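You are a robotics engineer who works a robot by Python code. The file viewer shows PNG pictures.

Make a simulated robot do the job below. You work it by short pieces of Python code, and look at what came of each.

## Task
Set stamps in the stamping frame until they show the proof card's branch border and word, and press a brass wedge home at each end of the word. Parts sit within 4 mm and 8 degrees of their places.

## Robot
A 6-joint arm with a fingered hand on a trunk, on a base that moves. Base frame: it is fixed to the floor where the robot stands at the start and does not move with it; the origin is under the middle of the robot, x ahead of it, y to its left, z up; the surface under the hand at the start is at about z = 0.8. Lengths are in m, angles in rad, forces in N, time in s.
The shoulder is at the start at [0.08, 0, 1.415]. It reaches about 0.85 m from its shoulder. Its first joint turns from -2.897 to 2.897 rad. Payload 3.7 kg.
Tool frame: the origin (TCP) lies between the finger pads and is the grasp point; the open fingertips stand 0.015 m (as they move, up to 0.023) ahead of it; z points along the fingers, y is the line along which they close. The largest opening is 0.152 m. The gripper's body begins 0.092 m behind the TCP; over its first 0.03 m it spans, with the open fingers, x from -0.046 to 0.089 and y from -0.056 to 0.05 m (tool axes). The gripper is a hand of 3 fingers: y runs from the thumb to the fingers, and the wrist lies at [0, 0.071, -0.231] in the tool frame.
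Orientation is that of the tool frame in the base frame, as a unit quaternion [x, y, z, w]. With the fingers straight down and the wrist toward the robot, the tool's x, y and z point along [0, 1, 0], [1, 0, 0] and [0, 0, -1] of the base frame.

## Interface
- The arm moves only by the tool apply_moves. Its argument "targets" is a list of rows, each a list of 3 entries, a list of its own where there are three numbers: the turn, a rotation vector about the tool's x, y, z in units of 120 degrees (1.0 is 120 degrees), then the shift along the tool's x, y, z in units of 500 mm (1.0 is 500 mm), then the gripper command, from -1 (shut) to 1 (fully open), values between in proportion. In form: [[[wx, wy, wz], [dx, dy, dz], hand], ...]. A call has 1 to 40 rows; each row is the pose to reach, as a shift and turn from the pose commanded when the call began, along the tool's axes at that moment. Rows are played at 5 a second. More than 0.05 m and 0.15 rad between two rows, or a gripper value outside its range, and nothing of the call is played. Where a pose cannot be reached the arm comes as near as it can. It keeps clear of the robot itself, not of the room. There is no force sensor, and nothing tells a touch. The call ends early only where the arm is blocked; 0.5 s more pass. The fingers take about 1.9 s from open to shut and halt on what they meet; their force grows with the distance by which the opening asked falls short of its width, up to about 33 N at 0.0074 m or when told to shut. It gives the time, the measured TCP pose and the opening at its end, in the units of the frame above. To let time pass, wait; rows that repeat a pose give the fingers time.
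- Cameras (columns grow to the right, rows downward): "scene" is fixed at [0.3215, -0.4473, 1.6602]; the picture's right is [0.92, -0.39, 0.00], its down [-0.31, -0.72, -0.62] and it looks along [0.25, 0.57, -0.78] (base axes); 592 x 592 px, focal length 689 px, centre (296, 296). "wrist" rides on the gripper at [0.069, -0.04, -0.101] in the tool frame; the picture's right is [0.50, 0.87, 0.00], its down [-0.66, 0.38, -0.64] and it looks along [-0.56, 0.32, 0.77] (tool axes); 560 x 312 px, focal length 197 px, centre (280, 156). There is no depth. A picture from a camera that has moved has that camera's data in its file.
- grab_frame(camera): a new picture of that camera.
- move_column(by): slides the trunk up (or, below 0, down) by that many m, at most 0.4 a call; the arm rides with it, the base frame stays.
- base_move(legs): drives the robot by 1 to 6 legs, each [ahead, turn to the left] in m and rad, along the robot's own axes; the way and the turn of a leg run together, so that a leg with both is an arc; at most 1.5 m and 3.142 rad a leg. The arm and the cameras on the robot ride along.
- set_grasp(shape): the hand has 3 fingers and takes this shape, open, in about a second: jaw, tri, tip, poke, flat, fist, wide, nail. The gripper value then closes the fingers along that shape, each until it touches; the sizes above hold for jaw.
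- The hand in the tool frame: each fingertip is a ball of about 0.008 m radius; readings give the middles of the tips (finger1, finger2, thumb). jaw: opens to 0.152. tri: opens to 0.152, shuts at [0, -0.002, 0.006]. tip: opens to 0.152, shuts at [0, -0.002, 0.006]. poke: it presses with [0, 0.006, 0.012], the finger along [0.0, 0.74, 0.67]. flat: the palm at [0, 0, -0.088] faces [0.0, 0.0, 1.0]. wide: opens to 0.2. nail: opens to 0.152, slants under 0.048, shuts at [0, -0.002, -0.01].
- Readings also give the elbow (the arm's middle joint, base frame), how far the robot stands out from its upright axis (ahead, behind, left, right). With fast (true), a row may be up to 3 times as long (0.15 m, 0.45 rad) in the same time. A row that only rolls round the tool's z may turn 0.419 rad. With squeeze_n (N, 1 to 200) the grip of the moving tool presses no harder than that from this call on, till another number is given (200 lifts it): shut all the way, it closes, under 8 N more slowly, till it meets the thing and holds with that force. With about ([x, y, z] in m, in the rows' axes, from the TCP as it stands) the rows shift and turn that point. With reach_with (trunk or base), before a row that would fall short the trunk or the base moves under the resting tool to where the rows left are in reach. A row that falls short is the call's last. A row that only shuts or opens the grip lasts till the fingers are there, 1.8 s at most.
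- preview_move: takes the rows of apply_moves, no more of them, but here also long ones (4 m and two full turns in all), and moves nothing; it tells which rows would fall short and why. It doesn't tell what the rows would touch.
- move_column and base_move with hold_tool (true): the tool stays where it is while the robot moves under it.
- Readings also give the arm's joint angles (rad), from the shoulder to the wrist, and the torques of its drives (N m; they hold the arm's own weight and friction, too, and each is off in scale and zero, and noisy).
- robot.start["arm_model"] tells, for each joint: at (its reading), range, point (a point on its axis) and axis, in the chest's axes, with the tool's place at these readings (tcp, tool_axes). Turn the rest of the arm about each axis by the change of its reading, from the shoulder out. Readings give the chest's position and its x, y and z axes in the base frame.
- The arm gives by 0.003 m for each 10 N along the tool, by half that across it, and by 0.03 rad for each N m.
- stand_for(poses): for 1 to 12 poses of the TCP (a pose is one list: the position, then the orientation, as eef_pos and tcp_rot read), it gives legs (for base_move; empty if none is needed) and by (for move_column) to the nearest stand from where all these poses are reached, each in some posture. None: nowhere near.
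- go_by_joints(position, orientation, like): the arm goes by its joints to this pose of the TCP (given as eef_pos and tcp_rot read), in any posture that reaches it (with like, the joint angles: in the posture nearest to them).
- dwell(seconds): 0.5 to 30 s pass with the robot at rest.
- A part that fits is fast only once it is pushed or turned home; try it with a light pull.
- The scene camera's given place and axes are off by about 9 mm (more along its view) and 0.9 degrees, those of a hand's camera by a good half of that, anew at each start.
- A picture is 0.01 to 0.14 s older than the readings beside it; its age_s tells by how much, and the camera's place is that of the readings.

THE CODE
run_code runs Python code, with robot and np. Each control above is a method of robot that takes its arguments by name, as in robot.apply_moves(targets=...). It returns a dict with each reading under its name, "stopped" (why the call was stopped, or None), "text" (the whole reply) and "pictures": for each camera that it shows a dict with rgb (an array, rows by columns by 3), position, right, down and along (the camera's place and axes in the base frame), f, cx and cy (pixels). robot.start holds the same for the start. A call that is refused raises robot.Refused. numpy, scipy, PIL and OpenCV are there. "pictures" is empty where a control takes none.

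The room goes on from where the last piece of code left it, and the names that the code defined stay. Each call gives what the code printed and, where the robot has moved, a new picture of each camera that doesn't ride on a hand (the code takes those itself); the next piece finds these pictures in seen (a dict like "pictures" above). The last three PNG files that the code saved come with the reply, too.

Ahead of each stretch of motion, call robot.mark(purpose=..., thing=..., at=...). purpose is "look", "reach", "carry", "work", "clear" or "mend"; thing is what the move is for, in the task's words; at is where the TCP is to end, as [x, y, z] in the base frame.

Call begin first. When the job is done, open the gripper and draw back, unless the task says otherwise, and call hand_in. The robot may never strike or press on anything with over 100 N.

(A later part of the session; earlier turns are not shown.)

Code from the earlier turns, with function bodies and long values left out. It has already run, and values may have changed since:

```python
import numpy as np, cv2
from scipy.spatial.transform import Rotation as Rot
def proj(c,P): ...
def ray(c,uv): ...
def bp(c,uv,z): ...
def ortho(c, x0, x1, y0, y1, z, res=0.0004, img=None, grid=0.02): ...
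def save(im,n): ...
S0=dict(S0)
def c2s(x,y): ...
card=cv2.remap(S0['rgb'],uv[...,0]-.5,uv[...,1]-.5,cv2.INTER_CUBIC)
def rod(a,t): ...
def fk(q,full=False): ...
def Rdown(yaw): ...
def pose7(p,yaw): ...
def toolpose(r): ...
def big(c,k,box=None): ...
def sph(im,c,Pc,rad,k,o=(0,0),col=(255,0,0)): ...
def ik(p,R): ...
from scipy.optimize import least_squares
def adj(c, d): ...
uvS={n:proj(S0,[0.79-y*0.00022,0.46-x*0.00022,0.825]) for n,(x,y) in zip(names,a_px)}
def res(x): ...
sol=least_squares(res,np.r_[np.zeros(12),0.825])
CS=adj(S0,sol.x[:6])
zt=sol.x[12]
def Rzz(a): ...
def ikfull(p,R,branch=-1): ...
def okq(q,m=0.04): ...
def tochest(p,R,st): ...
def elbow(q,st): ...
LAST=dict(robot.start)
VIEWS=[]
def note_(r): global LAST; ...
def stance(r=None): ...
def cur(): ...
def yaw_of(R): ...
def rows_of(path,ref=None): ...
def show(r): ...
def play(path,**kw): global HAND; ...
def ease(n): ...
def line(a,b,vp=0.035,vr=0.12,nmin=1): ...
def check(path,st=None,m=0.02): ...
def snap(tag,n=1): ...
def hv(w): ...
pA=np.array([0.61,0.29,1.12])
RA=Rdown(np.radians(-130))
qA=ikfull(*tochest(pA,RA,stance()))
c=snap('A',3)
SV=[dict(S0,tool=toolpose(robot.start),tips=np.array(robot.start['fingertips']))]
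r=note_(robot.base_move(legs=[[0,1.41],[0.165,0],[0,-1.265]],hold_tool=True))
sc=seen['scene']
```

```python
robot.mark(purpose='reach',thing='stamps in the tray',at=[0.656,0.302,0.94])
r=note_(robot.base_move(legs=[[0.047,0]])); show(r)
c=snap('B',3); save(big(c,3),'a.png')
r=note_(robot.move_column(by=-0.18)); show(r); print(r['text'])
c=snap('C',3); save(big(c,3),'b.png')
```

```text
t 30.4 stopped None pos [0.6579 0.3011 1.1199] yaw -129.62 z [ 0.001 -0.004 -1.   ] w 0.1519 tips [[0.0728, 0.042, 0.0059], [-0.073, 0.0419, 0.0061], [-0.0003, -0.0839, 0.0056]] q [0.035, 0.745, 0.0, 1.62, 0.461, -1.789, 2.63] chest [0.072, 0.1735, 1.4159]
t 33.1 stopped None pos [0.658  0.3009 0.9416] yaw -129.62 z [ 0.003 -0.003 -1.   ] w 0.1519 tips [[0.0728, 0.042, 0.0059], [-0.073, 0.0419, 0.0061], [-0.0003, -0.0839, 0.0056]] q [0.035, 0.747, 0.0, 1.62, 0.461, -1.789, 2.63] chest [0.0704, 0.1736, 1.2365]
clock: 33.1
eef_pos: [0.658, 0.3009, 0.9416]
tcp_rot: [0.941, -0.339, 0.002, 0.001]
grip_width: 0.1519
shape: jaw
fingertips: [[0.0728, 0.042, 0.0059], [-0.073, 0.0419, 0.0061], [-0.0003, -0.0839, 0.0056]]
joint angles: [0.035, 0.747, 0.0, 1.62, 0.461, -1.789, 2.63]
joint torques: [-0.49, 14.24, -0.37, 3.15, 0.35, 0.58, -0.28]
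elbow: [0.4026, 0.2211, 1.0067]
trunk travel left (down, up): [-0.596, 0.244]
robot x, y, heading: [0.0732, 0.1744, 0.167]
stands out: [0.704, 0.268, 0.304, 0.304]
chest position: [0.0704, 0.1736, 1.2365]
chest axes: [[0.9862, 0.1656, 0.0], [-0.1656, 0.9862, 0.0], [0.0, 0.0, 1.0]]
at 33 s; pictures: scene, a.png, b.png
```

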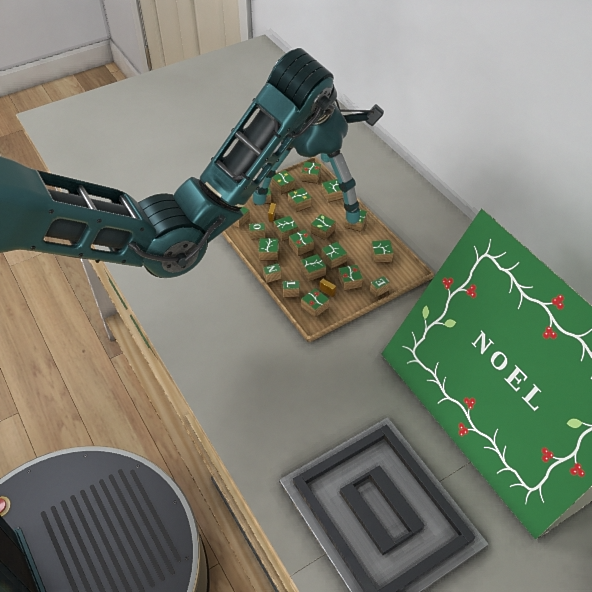

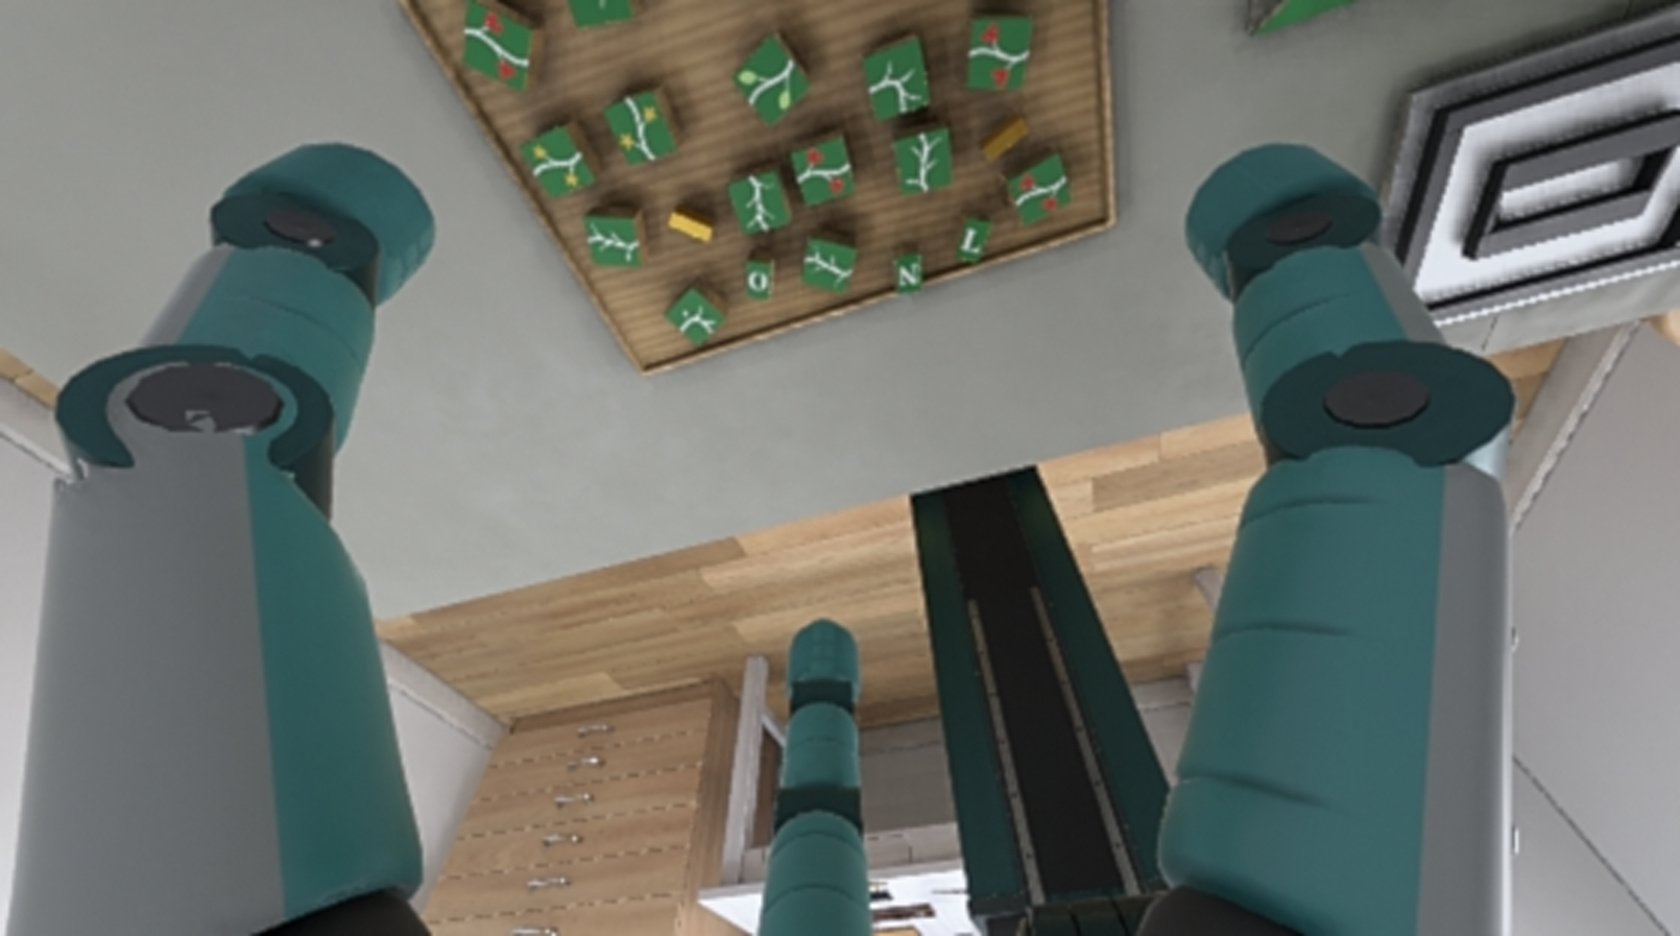

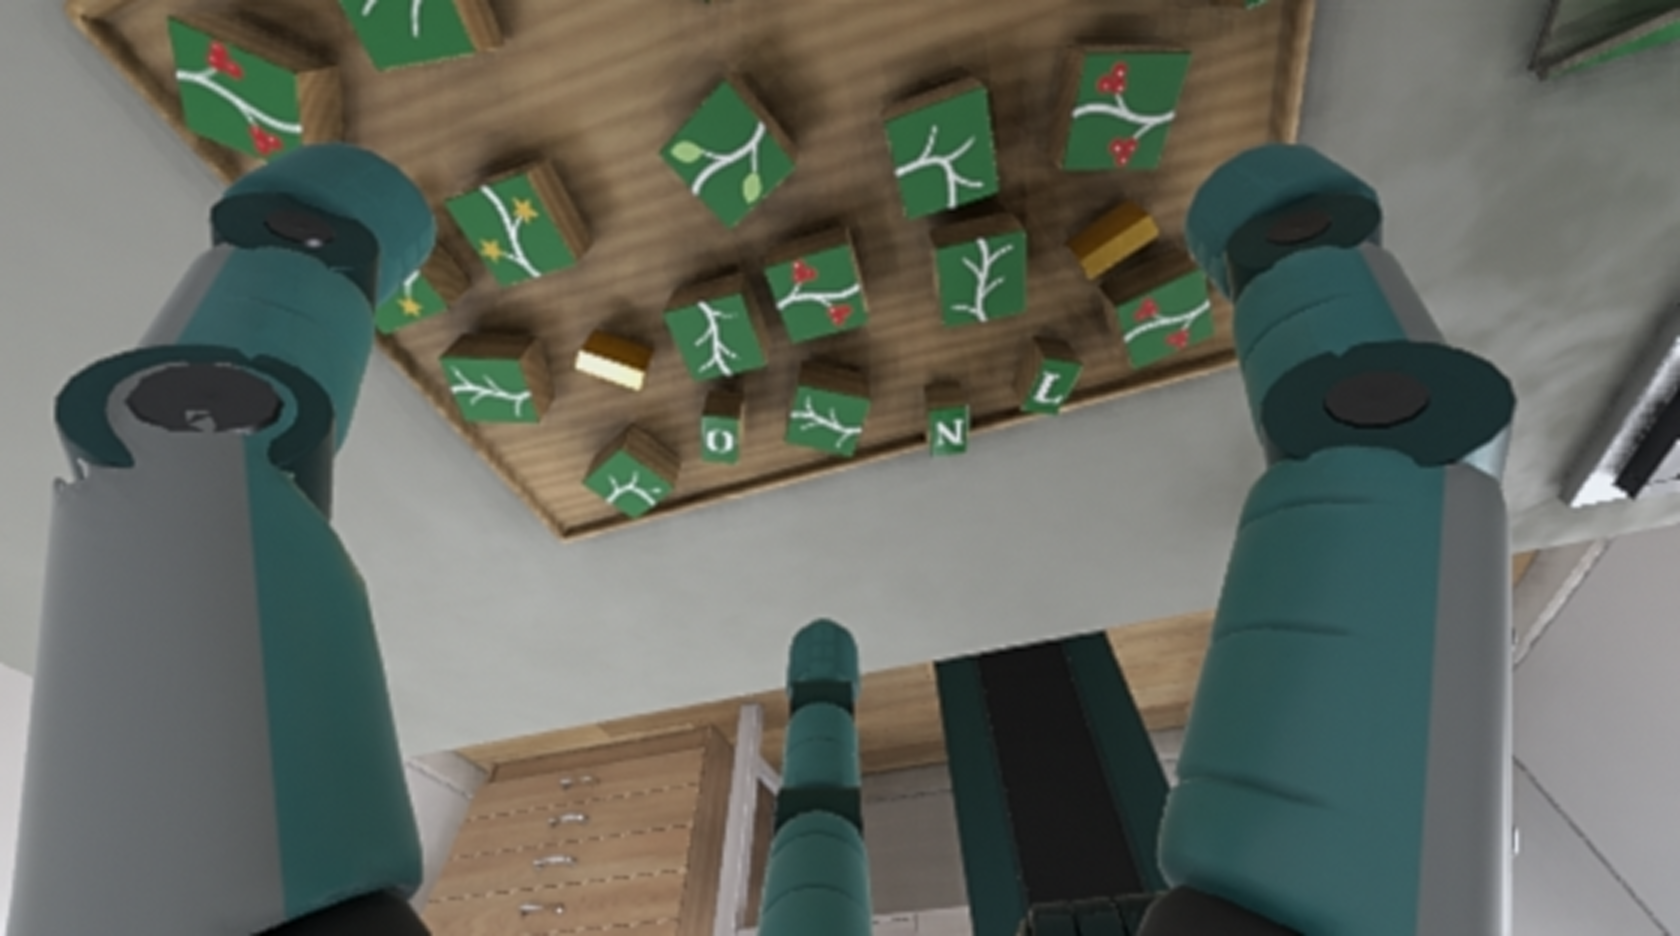

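```python
from scipy.ndimage import map_coordinates
SV.append(dict(seen['scene'],tool=cur(),tips=np.array(LAST['fingertips'])))
# nominal mount from the views
def camM(c):
    M=np.stack([c['right'],c['down'],c['along']],1); U_,_,Vt=np.linalg.svd(M); return U_@Vt
for c in VIEWS:
    P,R=c['tool']; print(c['tag'],(R.T@(c['position']-P)).round(4),Rot.from_matrix(R.T@camM(c)).as_rotvec().round(4))
MP=np.mean([c['tool'][1].T@(c['position']-c['tool'][0]) for c in VIEWS],0)
MR=Rot.from_matrix([c['tool'][1].T@camM(c) for c in VIEWS]).mean().as_matrix()
MOUNT=sol.x[6:12].copy(); SMOUNT=sol.x[:6].copy()
def wc(c): return adj(c,MOUNT+c.get('d',np.zeros(6)))
hd={'B1':-42,'C1':0,'F1':42,'C2':-17,'E':8,'S1':8,'S2':5,'F2':32,'C3':6,'B2':-9,'P1':-13,'P2':3,'B3':3,'P3':2,'B4':21,'C4':32,'O':-18,'P4':-25,'N':-3,'L':-25}
T={n:np.r_[bp(CS,uvS[n],zt)[:2],np.radians(hd[n])] for n in hd}
SZ={'tile':np.array([0.032,0.032]),'let':np.array([0.027,0.018])}
def kind(n): return 'let' if n in 'NOEL' else 'tile'
ZT={'tile':zt,'let':zt}
def corners(x,sz,z):
    u=np.array([np.cos(x[2]),np.sin(x[2]),0]); v=np.array([-u[1],u[0],0]); c=np.array([x[0],x[1],z])
    return np.array([c+a*u*sz[0]/2+b*v*sz[1]/2 for a,b in((1,1),(-1,1),(-1,-1),(1,-1))])
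def prep(c):
    if 'g' not in c:
        f=c['rgb'].astype(float); c['g']=f[...,1]-0.6*f[...,0]-0.4*f[...,2]
        teal=((f[...,2]-f[...,0])>0.55*(f[...,1]-f[...,0]))&((f[...,2]-f[...,0])>12)
        teal=cv2.morphologyEx(teal.astype(np.uint8),cv2.MORPH_OPEN,np.ones((3,3)))
        c['teal']=cv2.dilate(teal,np.ones((5,5))).astype(float); c['lum']=f.mean(-1); c['red']=f[...,0]
def samp(im,uv): return map_coordinates(im,[uv[...,1]-.5,uv[...,0]-.5],order=1,mode='nearest')
def green_edges(c,cam,C3,w=3.0,ns=12):
    prep(c); out=[]; H,W=c['g'].shape
    if ((C3-cam['position'])@cam['along']).min()<0.03: return out
    q=proj(cam,C3); cen=q.mean(0); s=np.arange(-w,w+.01,0.25)
    for e in range(4):
        a,b=q[e],q[(e+1)%4]; L=np.linalg.norm(b-a); t=(b-a)/L; n=np.array([t[1],-t[0]])
        if n@((a+b)/2-cen)<0: n=-n
        m=min(0.3,max(0.1,2.0/L))
        for f in np.linspace(m,1-m,int(np.clip(L/1.5,3,ns))):
            uv=a+(b-a)*f+s[:,None]*n
            if uv[:,0].min()<1 or uv[:,1].min()<1 or uv[:,0].max()>W-1 or uv[:,1].max()>H-1: continue
            if samp(c['teal'],uv).max()>0.1: continue
            g=samp(c['g'],uv); dg=-(g[4:]-g[:-4]); k=np.argmax(dg)+2
            p0=uv[k]; s2=np.arange(-2,2.01,0.25); uv2=p0+s2[:,None]*n; g2=samp(c['g'],uv2)
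            hi,lo=g2[:2].mean(),g2[-2:].mean()
            if hi<35 or lo>18 or hi-lo<30: continue
            if samp(c['red'],uv2[:3]).max()>95: continue
            frac=np.clip((g2-lo)/(hi-lo),-0.1,1.1); pos=-2+np.trapezoid(frac,s2)
            out.append((e,p0+pos*n))
    return out
def edge_res(cam,C3,E,UV):
    q=proj(cam,C3); a=q[E]; b=q[(E+1)%4]; t=b-a; t/=np.linalg.norm(t,axis=1)[:,None]
    return (UV[:,0]-a[:,0])*t[:,1]-(UV[:,1]-a[:,1])*t[:,0]
def draw(im,cam,C3,k,o=(0,0),col=(255,0,255)):
    if ((C3-cam['position'])@cam['along']).min()<0.02: return
    cv2.polylines(im,[np.round((proj(cam,C3)-o)*k*8).astype(np.int32)],True,col,1,cv2.LINE_AA,3)
for i,nm in ((1,'a'),(2,'b'),(3,'c')):
    c=VIEWS[i]; im=big(c,3)
    for n in T: draw(im,wc(c),corners(T[n],SZ[kind(n)],ZT[kind(n)]),3)
    save(im[:600],nm+'.png')
```

```text
start [ 0.0692 -0.0413 -0.1007] [-0.6343 -0.3644  1.0023]
A [ 0.0693 -0.0399 -0.1009] [-0.6325 -0.3649  1.0018]
B [ 0.0684 -0.0407 -0.1   ] [-0.6337 -0.369   1.0024]
C [ 0.0681 -0.0407 -0.0994] [-0.6342 -0.3655  1.0042]
at 33 s; pictures: a.png, b.png, c.png
```

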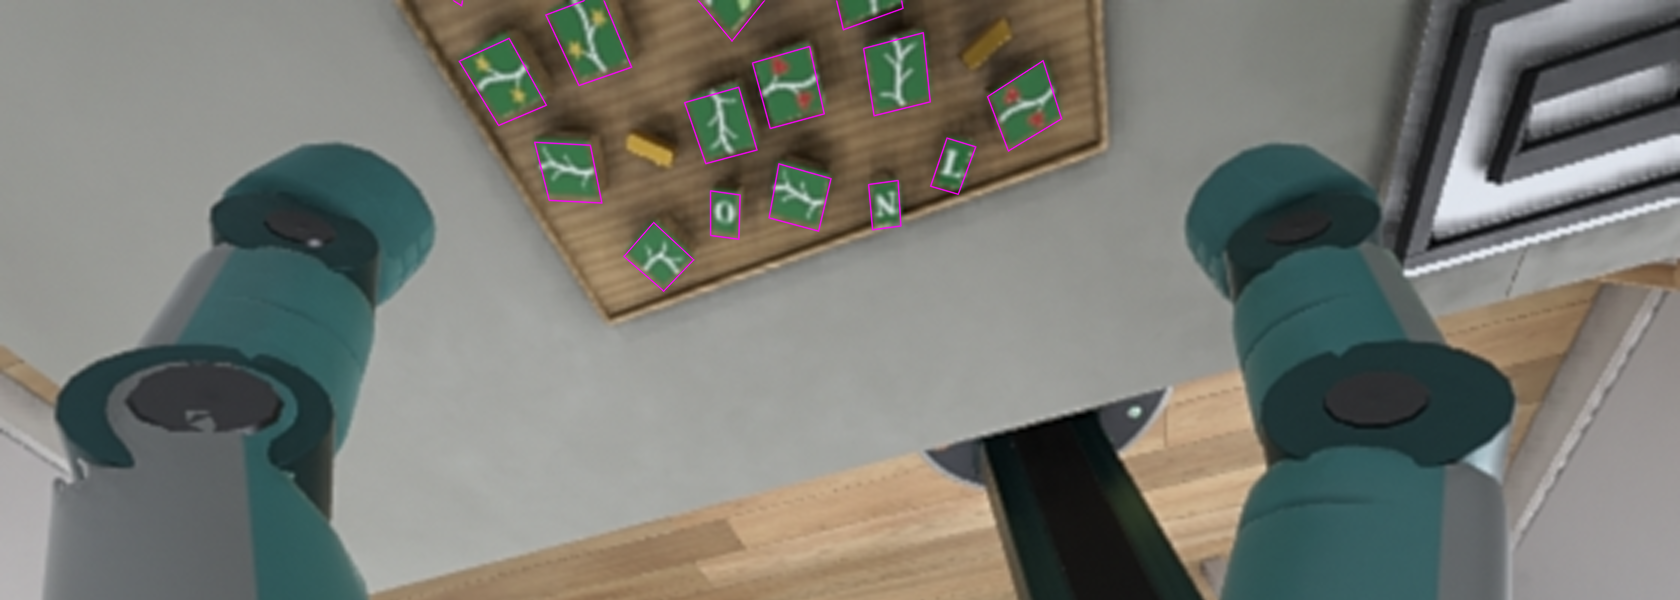

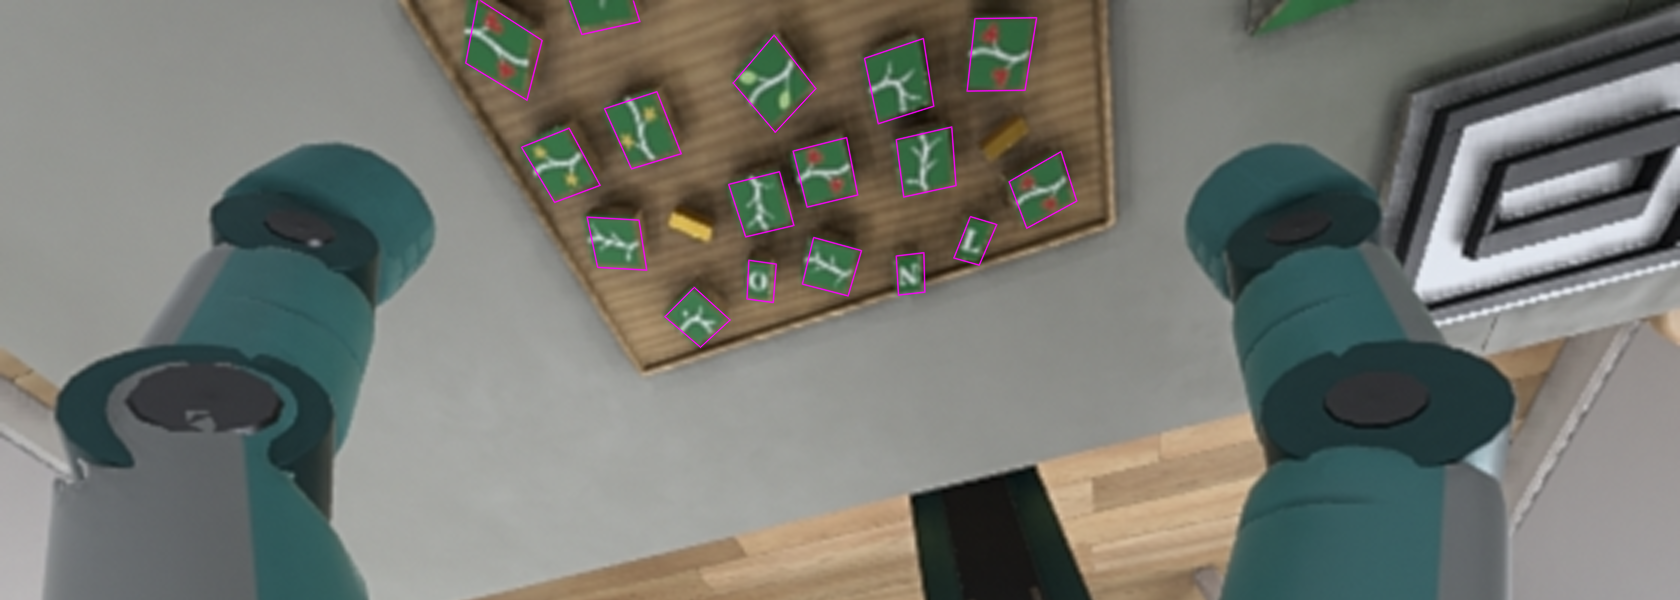

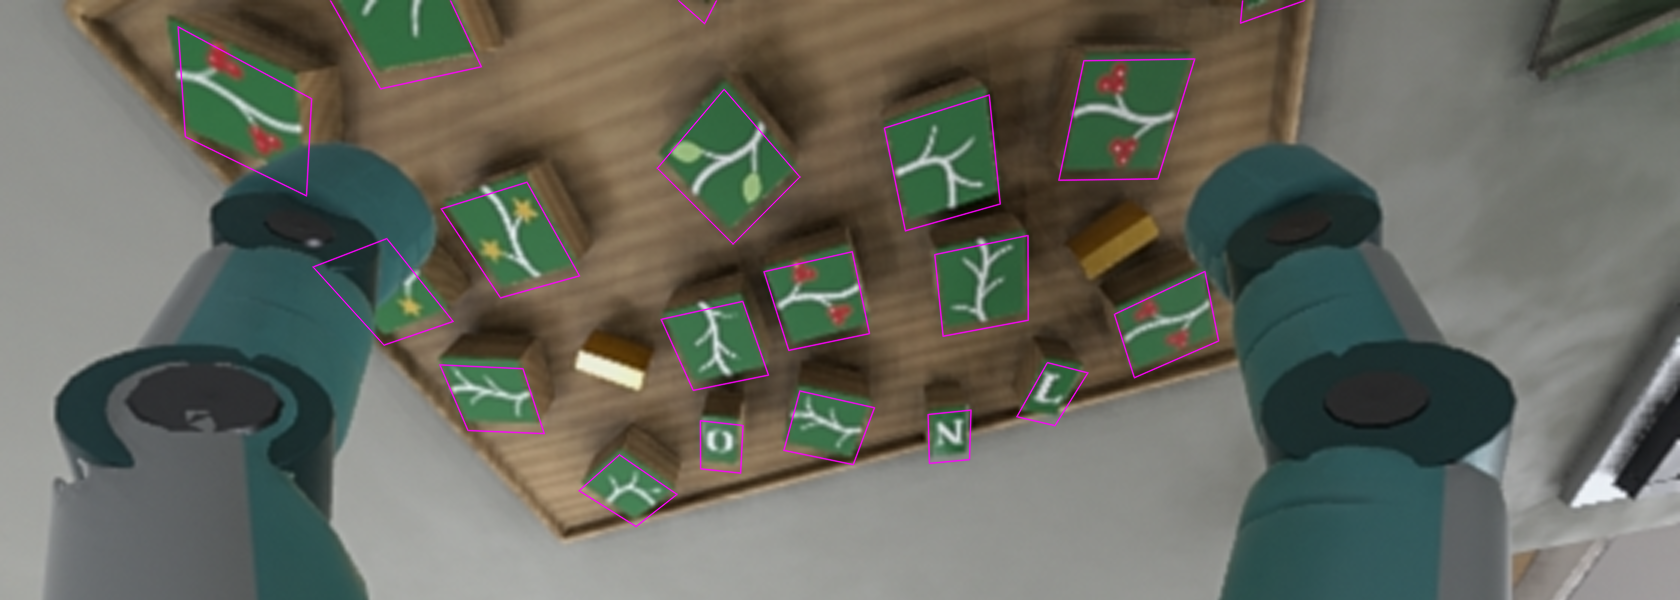

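```python
from scipy.sparse import lil_matrix
def fuse(c):
    # average the camera reading with the tool reading (their noise is independent); gives nominal camera
    if 'fused' in c: return c
    P,R=c['tool']; M=camM(c); M2=R@MR
    Mm=Rot.from_matrix([M,M2]).mean().as_matrix(); pos=0.5*(c['position']+P+R@MP)
    c['position']=pos; c['right'],c['down'],c['along']=Mm.T; c['fused']=True
    return c
MP=np.array([0.069,-0.0402,-0.1005])
for c in VIEWS: fuse(c)
GONE={}   # name -> index of first view in which it is no longer in the tray
def collect(views,w):
    obs=[]
    for i,c in enumerate(views):
        cam=adj(c,SMOUNT) if c.get('scene') else wc(c)
        for n in T:
            if n in c.get('gone',()): continue
            e=green_edges(c,cam,corners(T[n],SZ[kind(n)],ZT[kind(n)]),w)
            if len(e)>=4: obs.append((i,n,np.array([a for a,_ in e]),np.array([b for _,b in e])))
    return obs
S0['scene']=True
def bundle(views,w=3.0,extra=None):
    global MOUNT,SMOUNT
    obs=collect(views,w); ns=list(T); nv=len(views)
    x0=np.r_[MOUNT,SMOUNT,SZ['tile'][0],SZ['let'],ZT['tile'],ZT['let'],0,0,np.concatenate([T[n] for n in ns]),np.concatenate([c.get('d',np.zeros(6)) for c in views])]
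    o1=19; o2=o1+3*len(ns)
    def f(x):
        sz={'tile':x[[12,12]],'let':x[13:15]}; z={'tile':x[15],'let':x[16]}
        cams=[adj(c,x[6:12]) if c.get('scene') else adj(c,x[:6]+x[o2+6*i:o2+6*i+6]) for i,c in enumerate(views)]
        C={n:corners(x[o1+3*k:o1+3*k+3],sz[kind(n)],z[kind(n)]) for k,n in enumerate(ns)}
        r=[]
        for i,n,E,UV in obs:
            e=(edge_res(cams[i],C[n],E,UV)-x[18 if views[i].get('scene') else 17])/0.4
            r.append(np.sign(e)*np.sqrt(np.log1p(e*e*2)/2))
        d=x[o2:].reshape(-1,6)
        r+=[x[:3]/0.006,x[3:6]/0.009,x[6:9]/0.009,x[9:12]/0.016,(d[:,:3]/0.0004).ravel(),(d[:,3:]/0.0015).ravel(),x[17:19]/0.5]
        return np.concatenate(r)
    s=least_squares(f,x0,x_scale=0.001,max_nfev=25); x=s.x
    MOUNT=x[:6].copy(); SMOUNT=x[6:12].copy(); SZ['tile']=x[[12,12]]; SZ['let']=x[13:15].copy(); ZT['tile'],ZT['let']=x[15],x[16]
    for k,n in enumerate(ns): T[n]=x[o1+3*k:o1+3*k+3].copy()
    for i,c in enumerate(views): c['d']=x[o2+6*i:o2+6*i+6].copy()
    sd=np.sqrt(np.diag(np.linalg.pinv(s.jac.T@s.jac)))
    print('n',len(s.fun),'rms',np.sqrt(np.mean(s.fun**2)).round(3),'mount',MOUNT.round(4),'sd',sd[:6].round(4),'sz',x[12:15].round(4),'z',x[15:17].round(4),sd[15].round(4),'bias',x[17:19].round(2))
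    return x
import time; t0=time.time()
for w in (5,3,2): bundle(VIEWS+[S0],w)
print(time.time()-t0,SMOUNT.round(4))
for c in VIEWS: print(c['d'].round(4))
for n in T: print(n,T[n][:2].round(4),np.degrees(T[n][2]).round(1))
c=VIEWS[3]; im=big(c,4)
for n in T: draw(im,wc(c),corners(T[n],SZ[kind(n)],ZT[kind(n)]),4)
save(im[:760,150:1800],'a.png')
```

```text
n 2507 rms 0.369 mount [ 0.0034  0.0025  0.0055  0.0006  0.0097 -0.0007] sd [0.0011 0.0033 0.0039 0.0015 0.0041 0.0046] sz [0.0311 0.0259 0.0166] z [0.8295 0.8293] 0.0052 bias [-0.01  0.02]
n 2517 rms 0.348 mount [ 0.0033  0.0025  0.0056  0.0008  0.0101 -0.0006] sd [0.0011 0.0033 0.0039 0.0015 0.0041 0.0046] sz [0.0311 0.0258 0.0165] z [0.8295 0.8293] 0.0052 bias [-0.02  0.01]
n 2522 rms 0.349 mount [ 0.0032  0.0025  0.0055  0.0007  0.0101 -0.0005] sd [0.0011 0.0033 0.0039 0.0015 0.0041 0.0046] sz [0.0311 0.0259 0.0165] z [0.8295 0.8293] 0.0052 bias [-0.01  0.02]
28.532397508621216 [-0.0083 -0.0031 -0.0058  0.0174 -0.004  -0.0015]
[ 0.     -0.      0.     -0.0001  0.0007  0.0004]
[-0.      0.0001 -0.0001 -0.0002 -0.0002 -0.0009]
[ 0.0001 -0.0002 -0.0001  0.0013 -0.0002  0.0006]
[-0.0001  0.0002  0.0001 -0.001  -0.0001 -0.0001]
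B1 [0.7293 0.4678] -35.3
C1 [0.7451 0.4064] -1.3
F1 [0.7508 0.3221] 46.8
C2 [0.757 0.235] -17.1
E [0.7178 0.1672] 10.0
S1 [0.6707 0.4624] 10.8
S2 [0.6799 0.4071] 6.8
F2 [0.69   0.3273] 30.6
C3 [0.6793 0.2586] 7.9
B2 [0.6825 0.2032] -8.7
P1 [0.6218 0.4485] -12.6
P2 [0.6291 0.3498] 4.5
B3 [0.64   0.3073] 6.6
P3 [0.6357 0.2468] 2.7
B4 [0.6081 0.1769] 20.8
C4 [0.5628 0.4128] 31.5
O [0.5812 0.3625] -16.8
P4 [0.5833 0.3142] -23.9
N [0.5686 0.262 ] -2.4
L [0.5843 0.2187] -19.6
at 33 s; pictures: a.png
```

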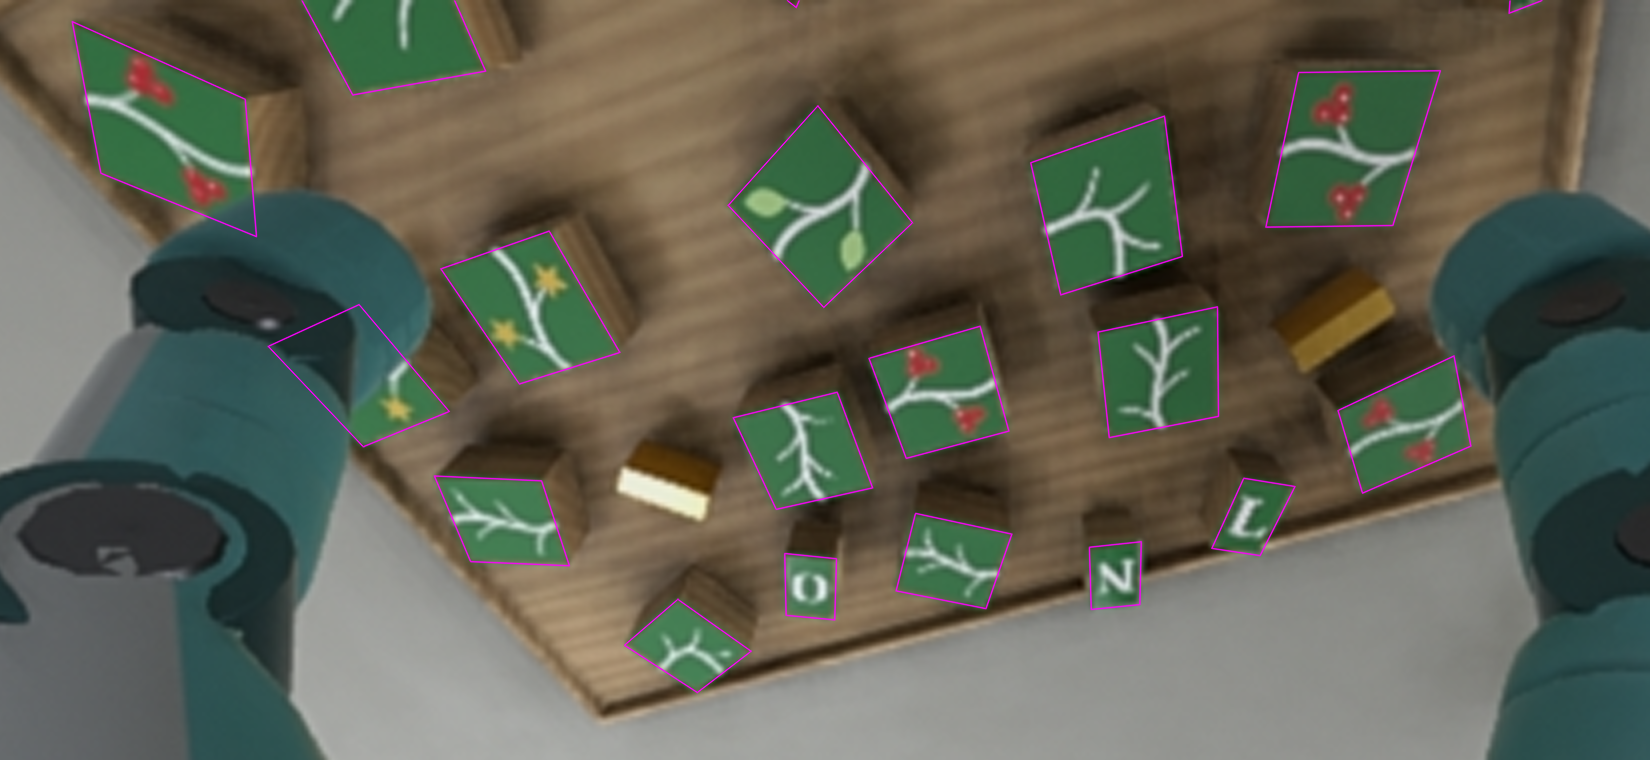

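```python
def cam_of(c): return adj(c,SMOUNT) if c.get('scene') else wc(c)
def patch(c,x,z,half=0.02,N=200,cam=None):
    cam=cam or cam_of(c); u=np.array([np.cos(x[2]),np.sin(x[2]),0]); v=np.array([-u[1],u[0],0])
    s=(np.arange(N)+.5)/N*2*half-half
    P=np.array([x[0],x[1],z])-s[:,None,None]*u-s[None,:,None]*v
    uv=proj(cam,P).astype(np.float32)
    return cv2.remap(c['rgb'],uv[...,0]-.5,uv[...,1]-.5,cv2.INTER_CUBIC)
def bestview(n):
    if n in('C1','F1','C2','E'): return VIEWS[0] if n in('F1',) else S0
    return VIEWS[3]
ims=[]
for n in T:
    im=patch(bestview(n),T[n],ZT['tile'],N=280); cv2.putText(im,'%s %.0f'%(n,np.degrees(T[n][2])),(4,18),0,0.6,(255,255,0),2); ims.append(im)
save(np.vstack([np.hstack(ims[i:i+5]) for i in range(0,20,5)]),'a.png')
# card letters and frame
save(np.hstack([cv2.resize(card[470:620,380:660],None,fx=3,fy=3,interpolation=cv2.INTER_CUBIC),cv2.resize(patch(VIEWS[3],T['N'],ZT['let'],0.014),(450,450)),cv2.resize(patch(VIEWS[1],T['N'],ZT['let'],0.014),(450,450))]),'b.png')
FR=np.array([0.549,-0.157,np.radians(8.5)])
save(np.hstack([patch(S0,FR,0.815,0.11,800),patch(VIEWS[2],FR,0.815,0.11,800)]),'c.png')
```

```text
at 33 s; pictures: a.png, b.png, c.png
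```

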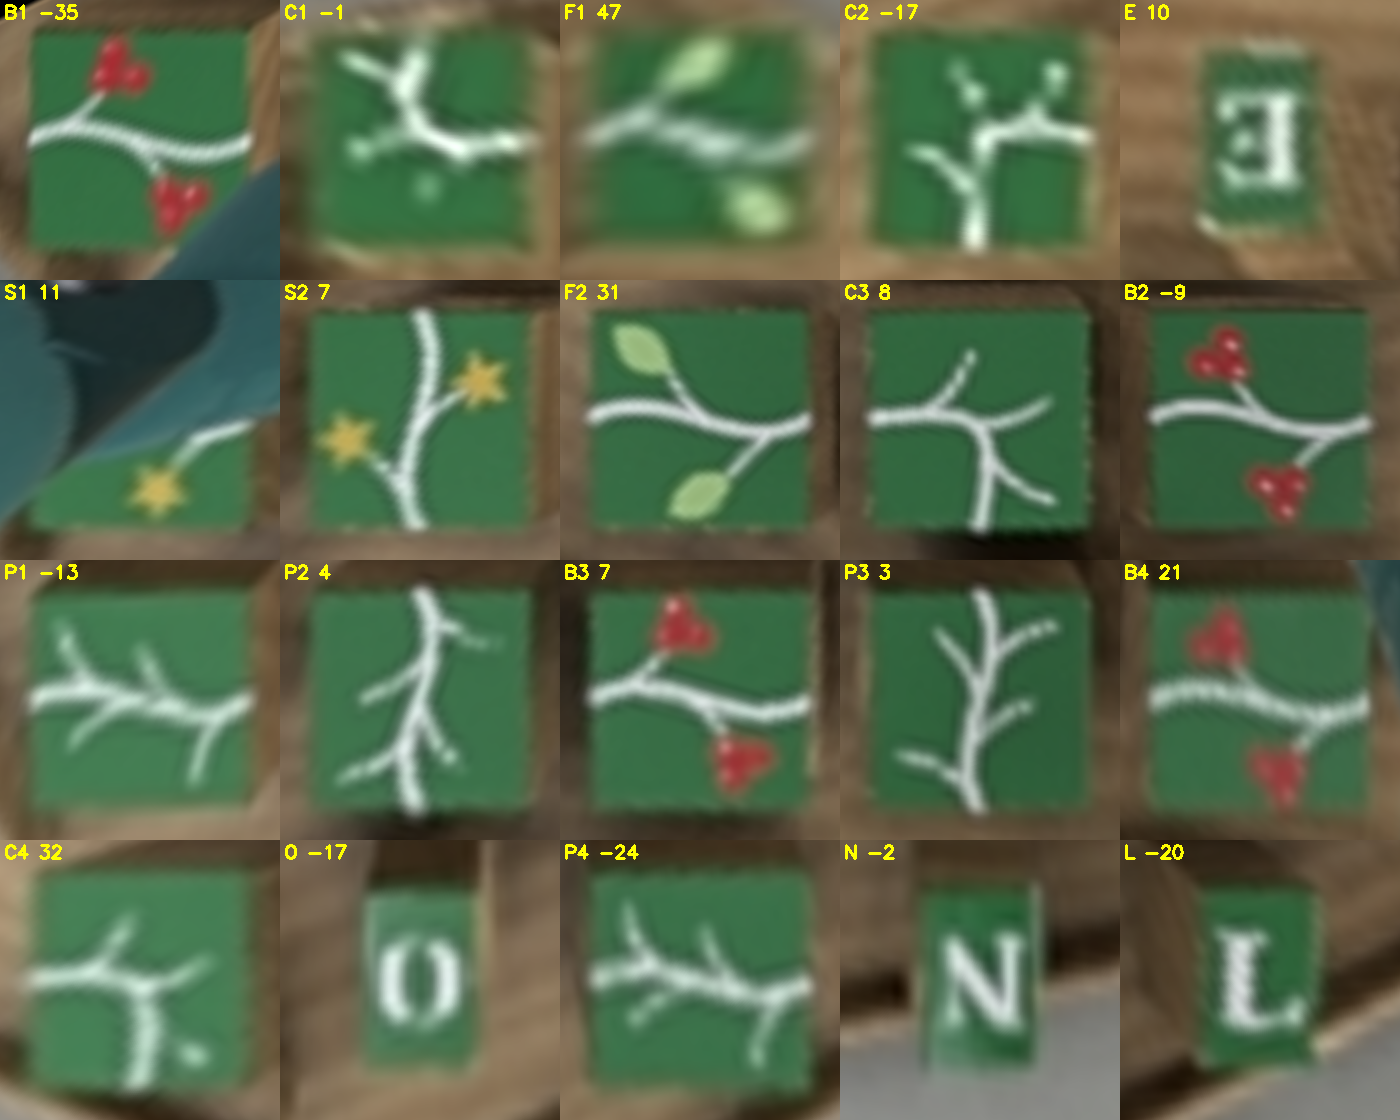

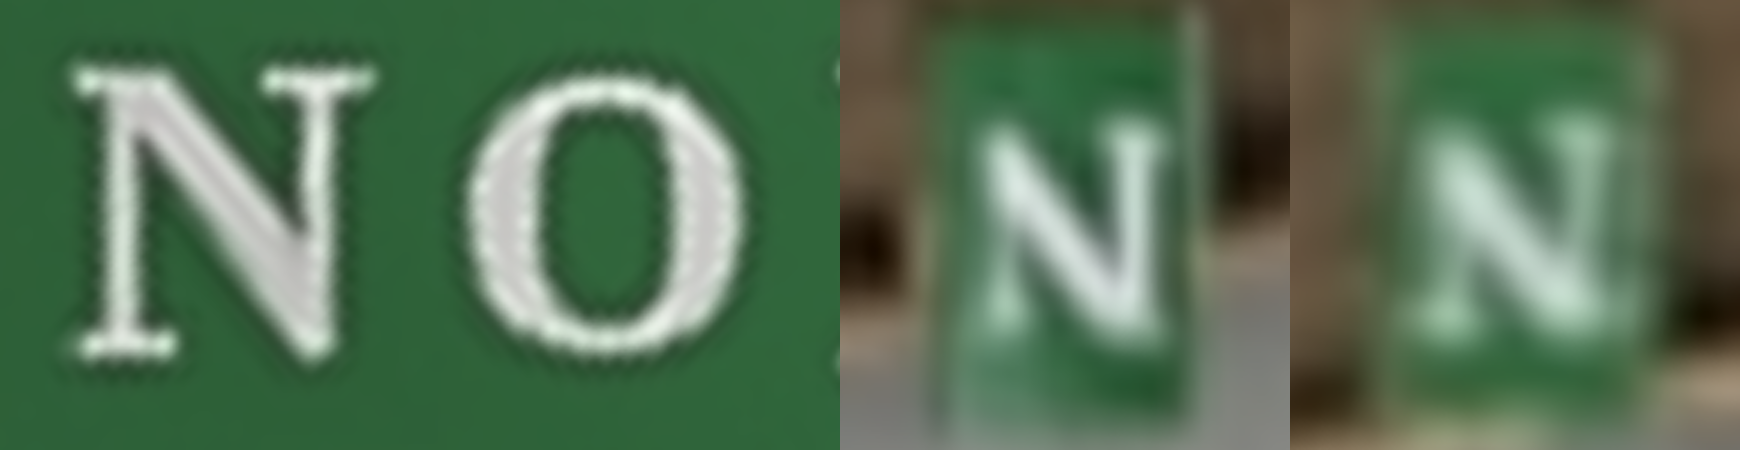

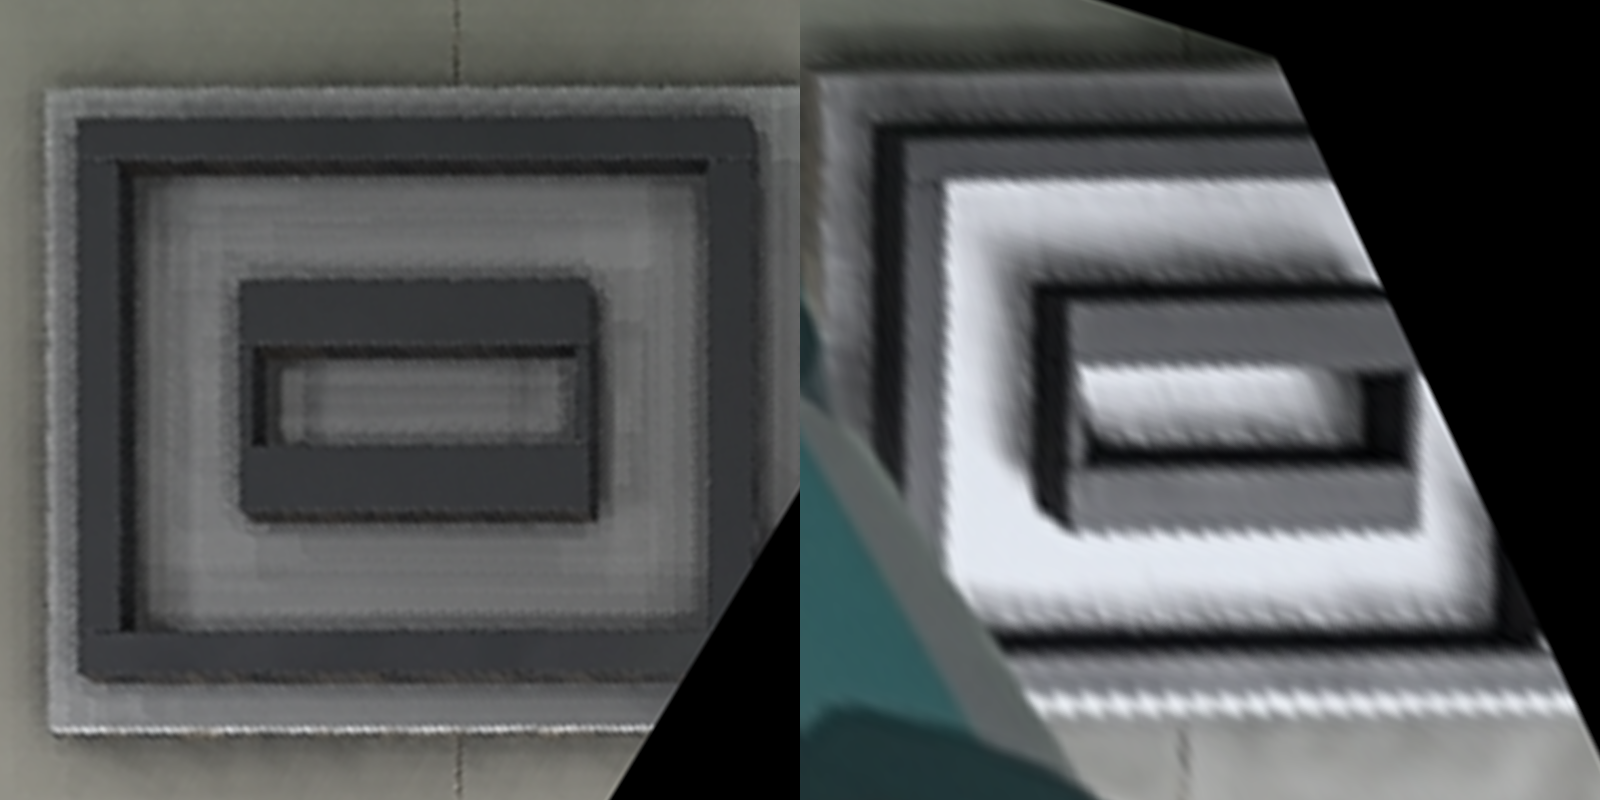

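```python
def box(im,cam,x,sz,z0,z1,k,o,col=(255,0,255),sz0=None):
    A=corners(x,sz,z1); B=corners(x,sz if sz0 is None else sz0,z0); draw(im,cam,A,k,o,col); draw(im,cam,B,k,o,(0,255,255))
def crop(c,Pw,half,k,cam=None,gain=1.0):
    cam=cam or cam_of(c); u=proj(cam,Pw); x0=int(u[0]-half); y0=int(u[1]-half)
    M=np.array([[k,0,-(x0)*k+(k-1)/2],[0,k,-(y0)*k+(k-1)/2]],float)
    im=cv2.warpAffine(c['rgb'],M,(int(2*half*k),int(2*half*k)),flags=cv2.INTER_CUBIC)
    return np.clip(im*gain,0,255).astype(np.uint8),np.array([x0,y0])+0.5/k
Wd={'W1':np.array([0.6215,0.3955,np.radians(58)]),'W2':np.array([0.638,0.197,np.radians(-59)])}
rows=[]
for n in Wd:
    ims=[]
    for c,h in((VIEWS[3],20),(VIEWS[0],14),(VIEWS[2],14),(S0,14)):
        k=400/2/h; im,o=crop(c,np.r_[Wd[n][:2],0.82],h,k,gain=1.4)
        ims.append(im)
    rows.append(np.hstack(ims))
save(np.vstack(rows),'a.png')
rows=[]
for c,ns,h in((VIEWS[3],['S2','P1','C4','O'],30),(S0,['C2','B2','L','E'],18),(VIEWS[0],['C2','F1','B4','C3'],18)):
    ims=[]
    for n in ns:
        k=400/2/h; im,o=crop(c,np.r_[T[n][:2],0.82],h,k,gain=1.5); box(im,cam_of(c),T[n],SZ[kind(n)],ZT['tile']-0.024,ZT['tile'],k,o); ims.append(im[:400,:400])
    rows.append(np.hstack(ims))
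save(np.vstack(rows),'b.png')
```

```text
at 33 s; pictures: a.png, b.png
```

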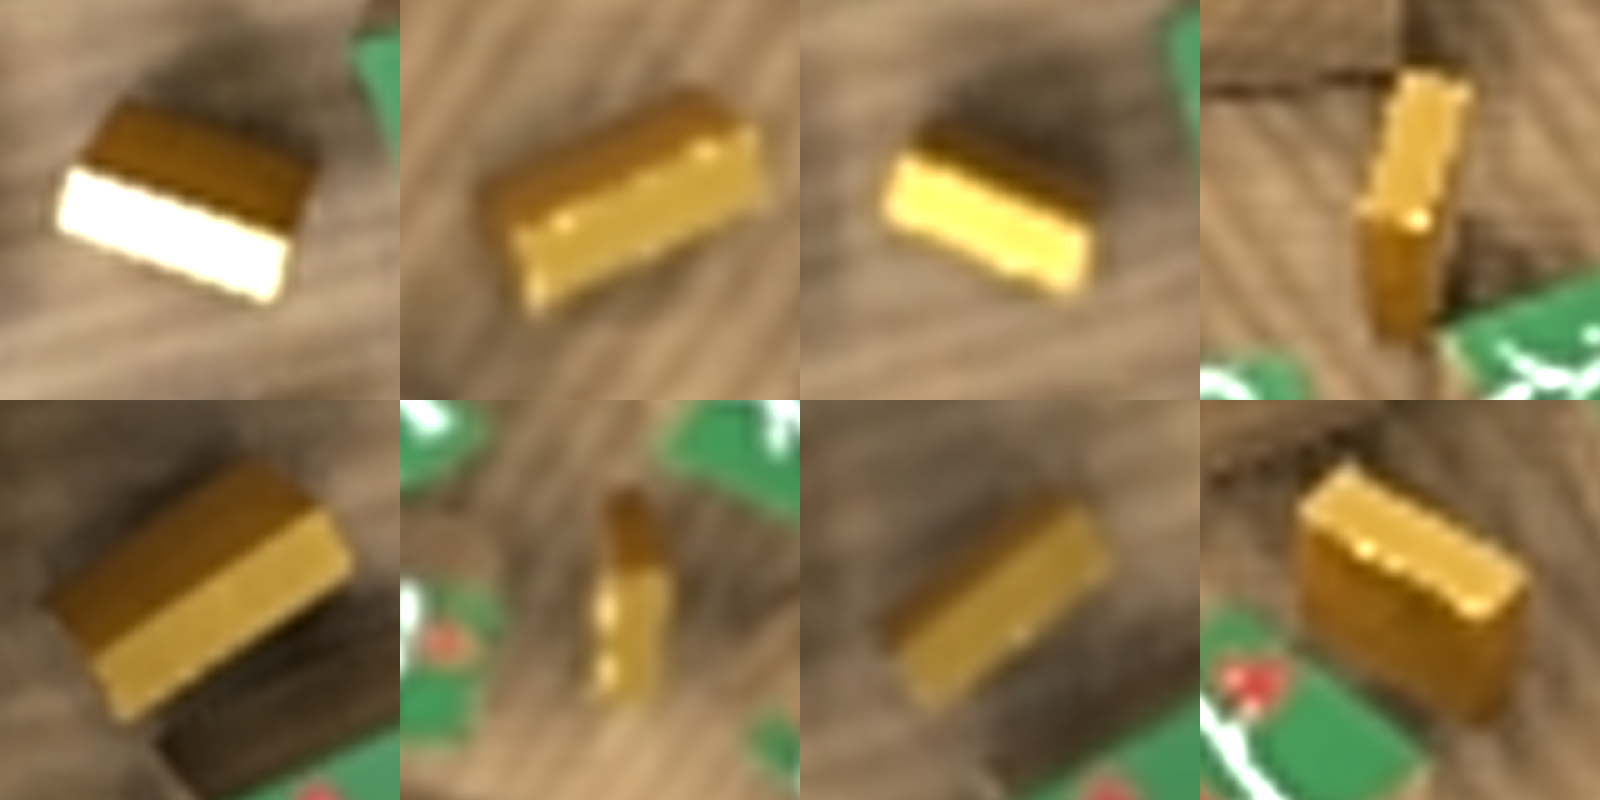

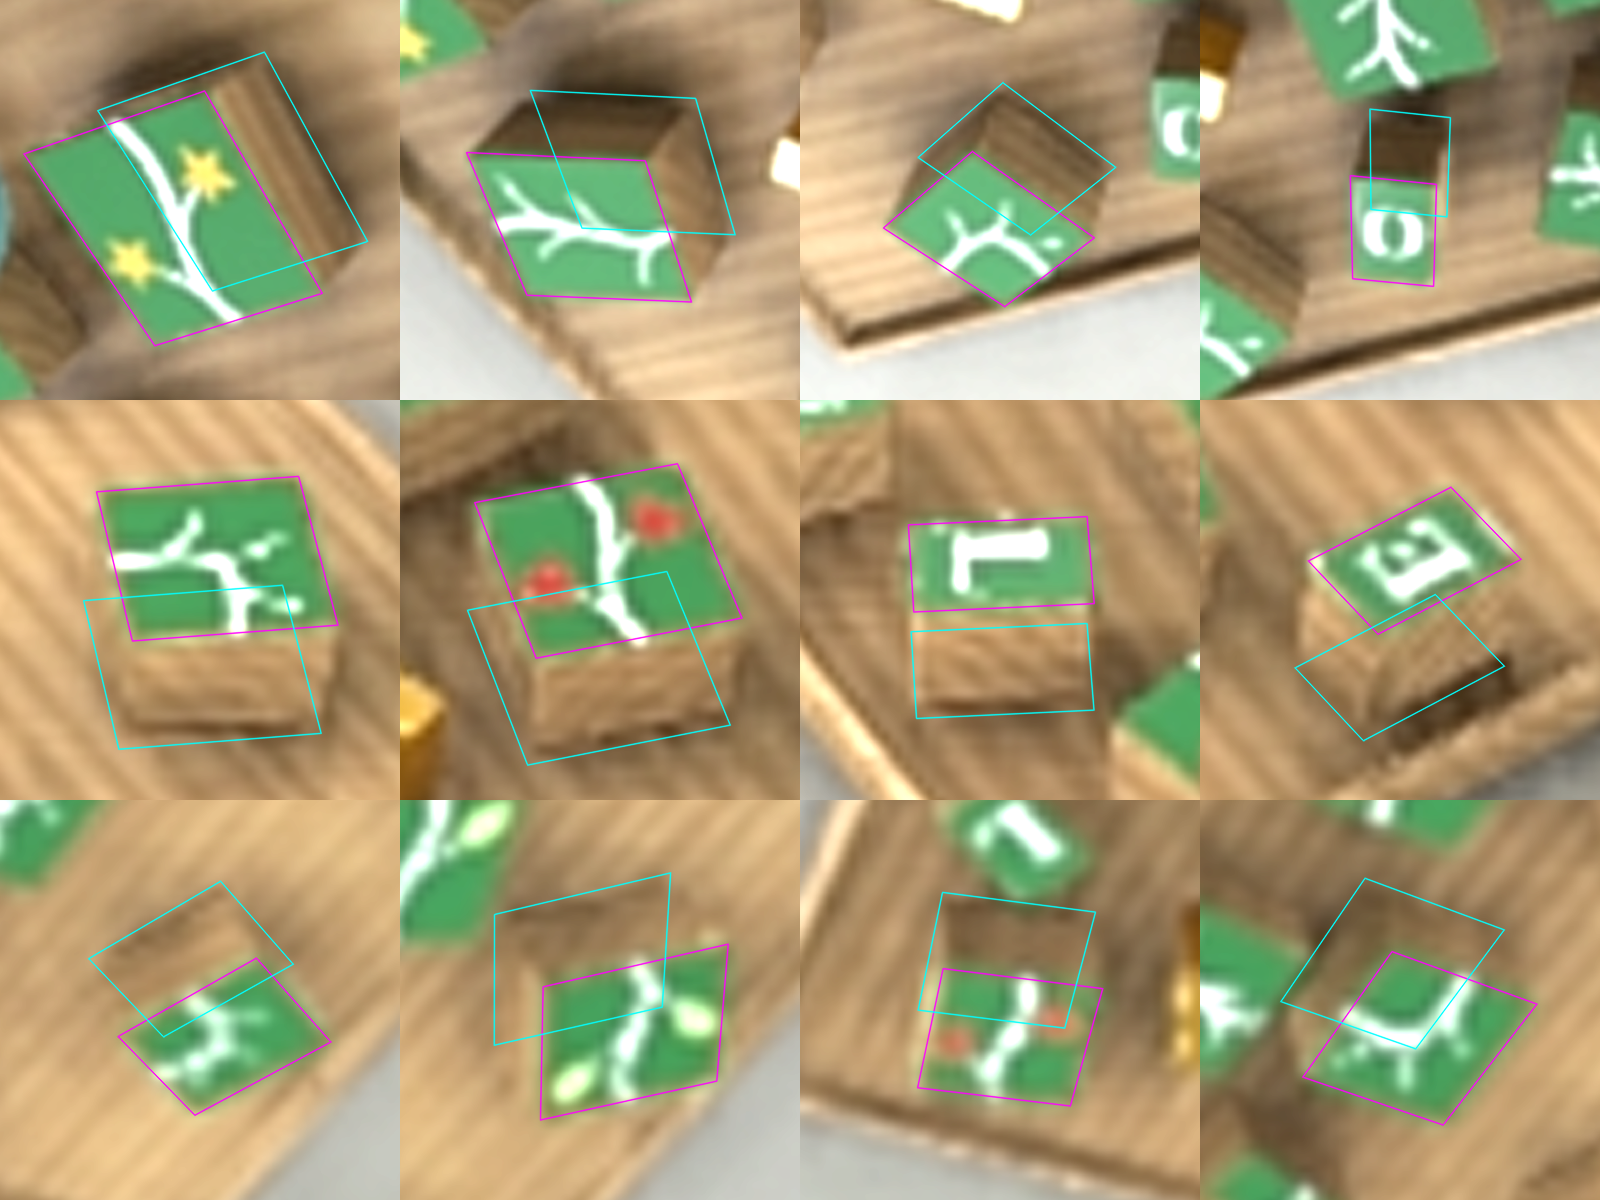

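```python
def uncrop(c,Pw,half,k,pts):
    u=proj(cam_of(c),Pw); return np.array([int(u[0]-half),int(u[1]-half)])+(np.array(pts,float)+0.5)/k
pk={'W1':[(VIEWS[3],20,[(72,165),(292,240),(275,305),(55,225)],[(128,98),(320,160)]),(S0,14,[(205,68),(272,85),(232,228),(162,210)],[(172,335),(222,345)]),(VIEWS[0],14,[(112,235),(350,122),(374,203),(135,318)],[(75,187),(298,85)])],
    'W2':[(VIEWS[3],20,[(322,110),(355,165),(125,322),(92,260)],[(255,57),(45,198)]),(S0,14,[(145,68),(328,175),(280,218),(100,110)],[(103,212),(285,325)])]}
ob=[]
for n in pk:
    for c,h,tp,bt in pk[n]:
        Pw=np.r_[Wd[n][:2],0.82]; ob.append((n,cam_of(c),uncrop(c,Pw,h,200/h,tp),uncrop(c,Pw,h,200/h,bt)))
def f(x):
    r=[]
    for n,cam,tp,bt in ob:
        X=x[:3] if n=='W1' else x[3:6]
        for pts,C in((tp,corners(X,x[6:8],x[9])),(bt,corners(X,[x[6],x[8]],x[10]))):
            q=proj(cam,C)
            for p_ in pts: r+=list(q[np.argmin(np.linalg.norm(q-p_,axis=1))]-p_)
    return r
s=least_squares(f,np.r_[Wd['W1'],Wd['W2'],0.025,0.008,0.007,0.8295,0.807],x_scale=0.001); print(s.x.round(4),np.degrees(s.x[[2,5]]),np.std(s.fun))
Wd['W1']=s.x[:3].copy(); Wd['W2']=s.x[3:6].copy()
# tray corners, triangulated
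def tri(obs):
    A=np.zeros((3,3)); b=np.zeros(3)
    for cam,uv in obs:
        d=ray(cam,np.array(uv,float)); d/=np.linalg.norm(d); M=np.eye(3)-np.outer(d,d); A+=M; b+=M@cam['position']
    return np.linalg.solve(A,b)
print('tray corner',tri([(cam_of(S0),(190+55/5,140+320/5)),(cam_of(VIEWS[3]),(564/3,543/3)),(cam_of(VIEWS[1]),(612/3,323/3))]))
# frame: rims at the top of the walls
def frame_rects(x):
    # x: cx,cy,th,ztop, outer in (h,w), block (h,w), slot (h,w)
    return [corners(x[:3],x[4:6],x[3]),corners(x[:3],x[6:8],x[3]),corners(x[:3],x[8:10],x[3])]
FX=np.r_[0.5505,-0.1615,np.radians(8.5),0.820,0.1293,0.162,0.0635,0.096,0.0275,0.0885]
ims=[]
for c,h in((S0,110),(VIEWS[2],70),(VIEWS[1],70),(VIEWS[0],40)):
    k=400/h; im,o=crop(c,np.r_[FX[:2],0.82],h,k,gain=1.5)
    for C in frame_rects(FX): draw(im,cam_of(c),C,k,o)
    ims.append(im[:799,:799])
save(np.vstack([np.hstack(ims[:2]),np.hstack(ims[2:])]),'a.png')
```

```text
[ 0.6225  0.3964  0.9906  0.6397  0.1981 -1.0597  0.0257  0.0089  0.0065
  0.8283  0.8081] [ 56.75630211 -60.7173576 ] 0.3444099950104656
tray corner [0.51464888 0.47351247 0.81197976]
at 33 s; pictures: a.png
```

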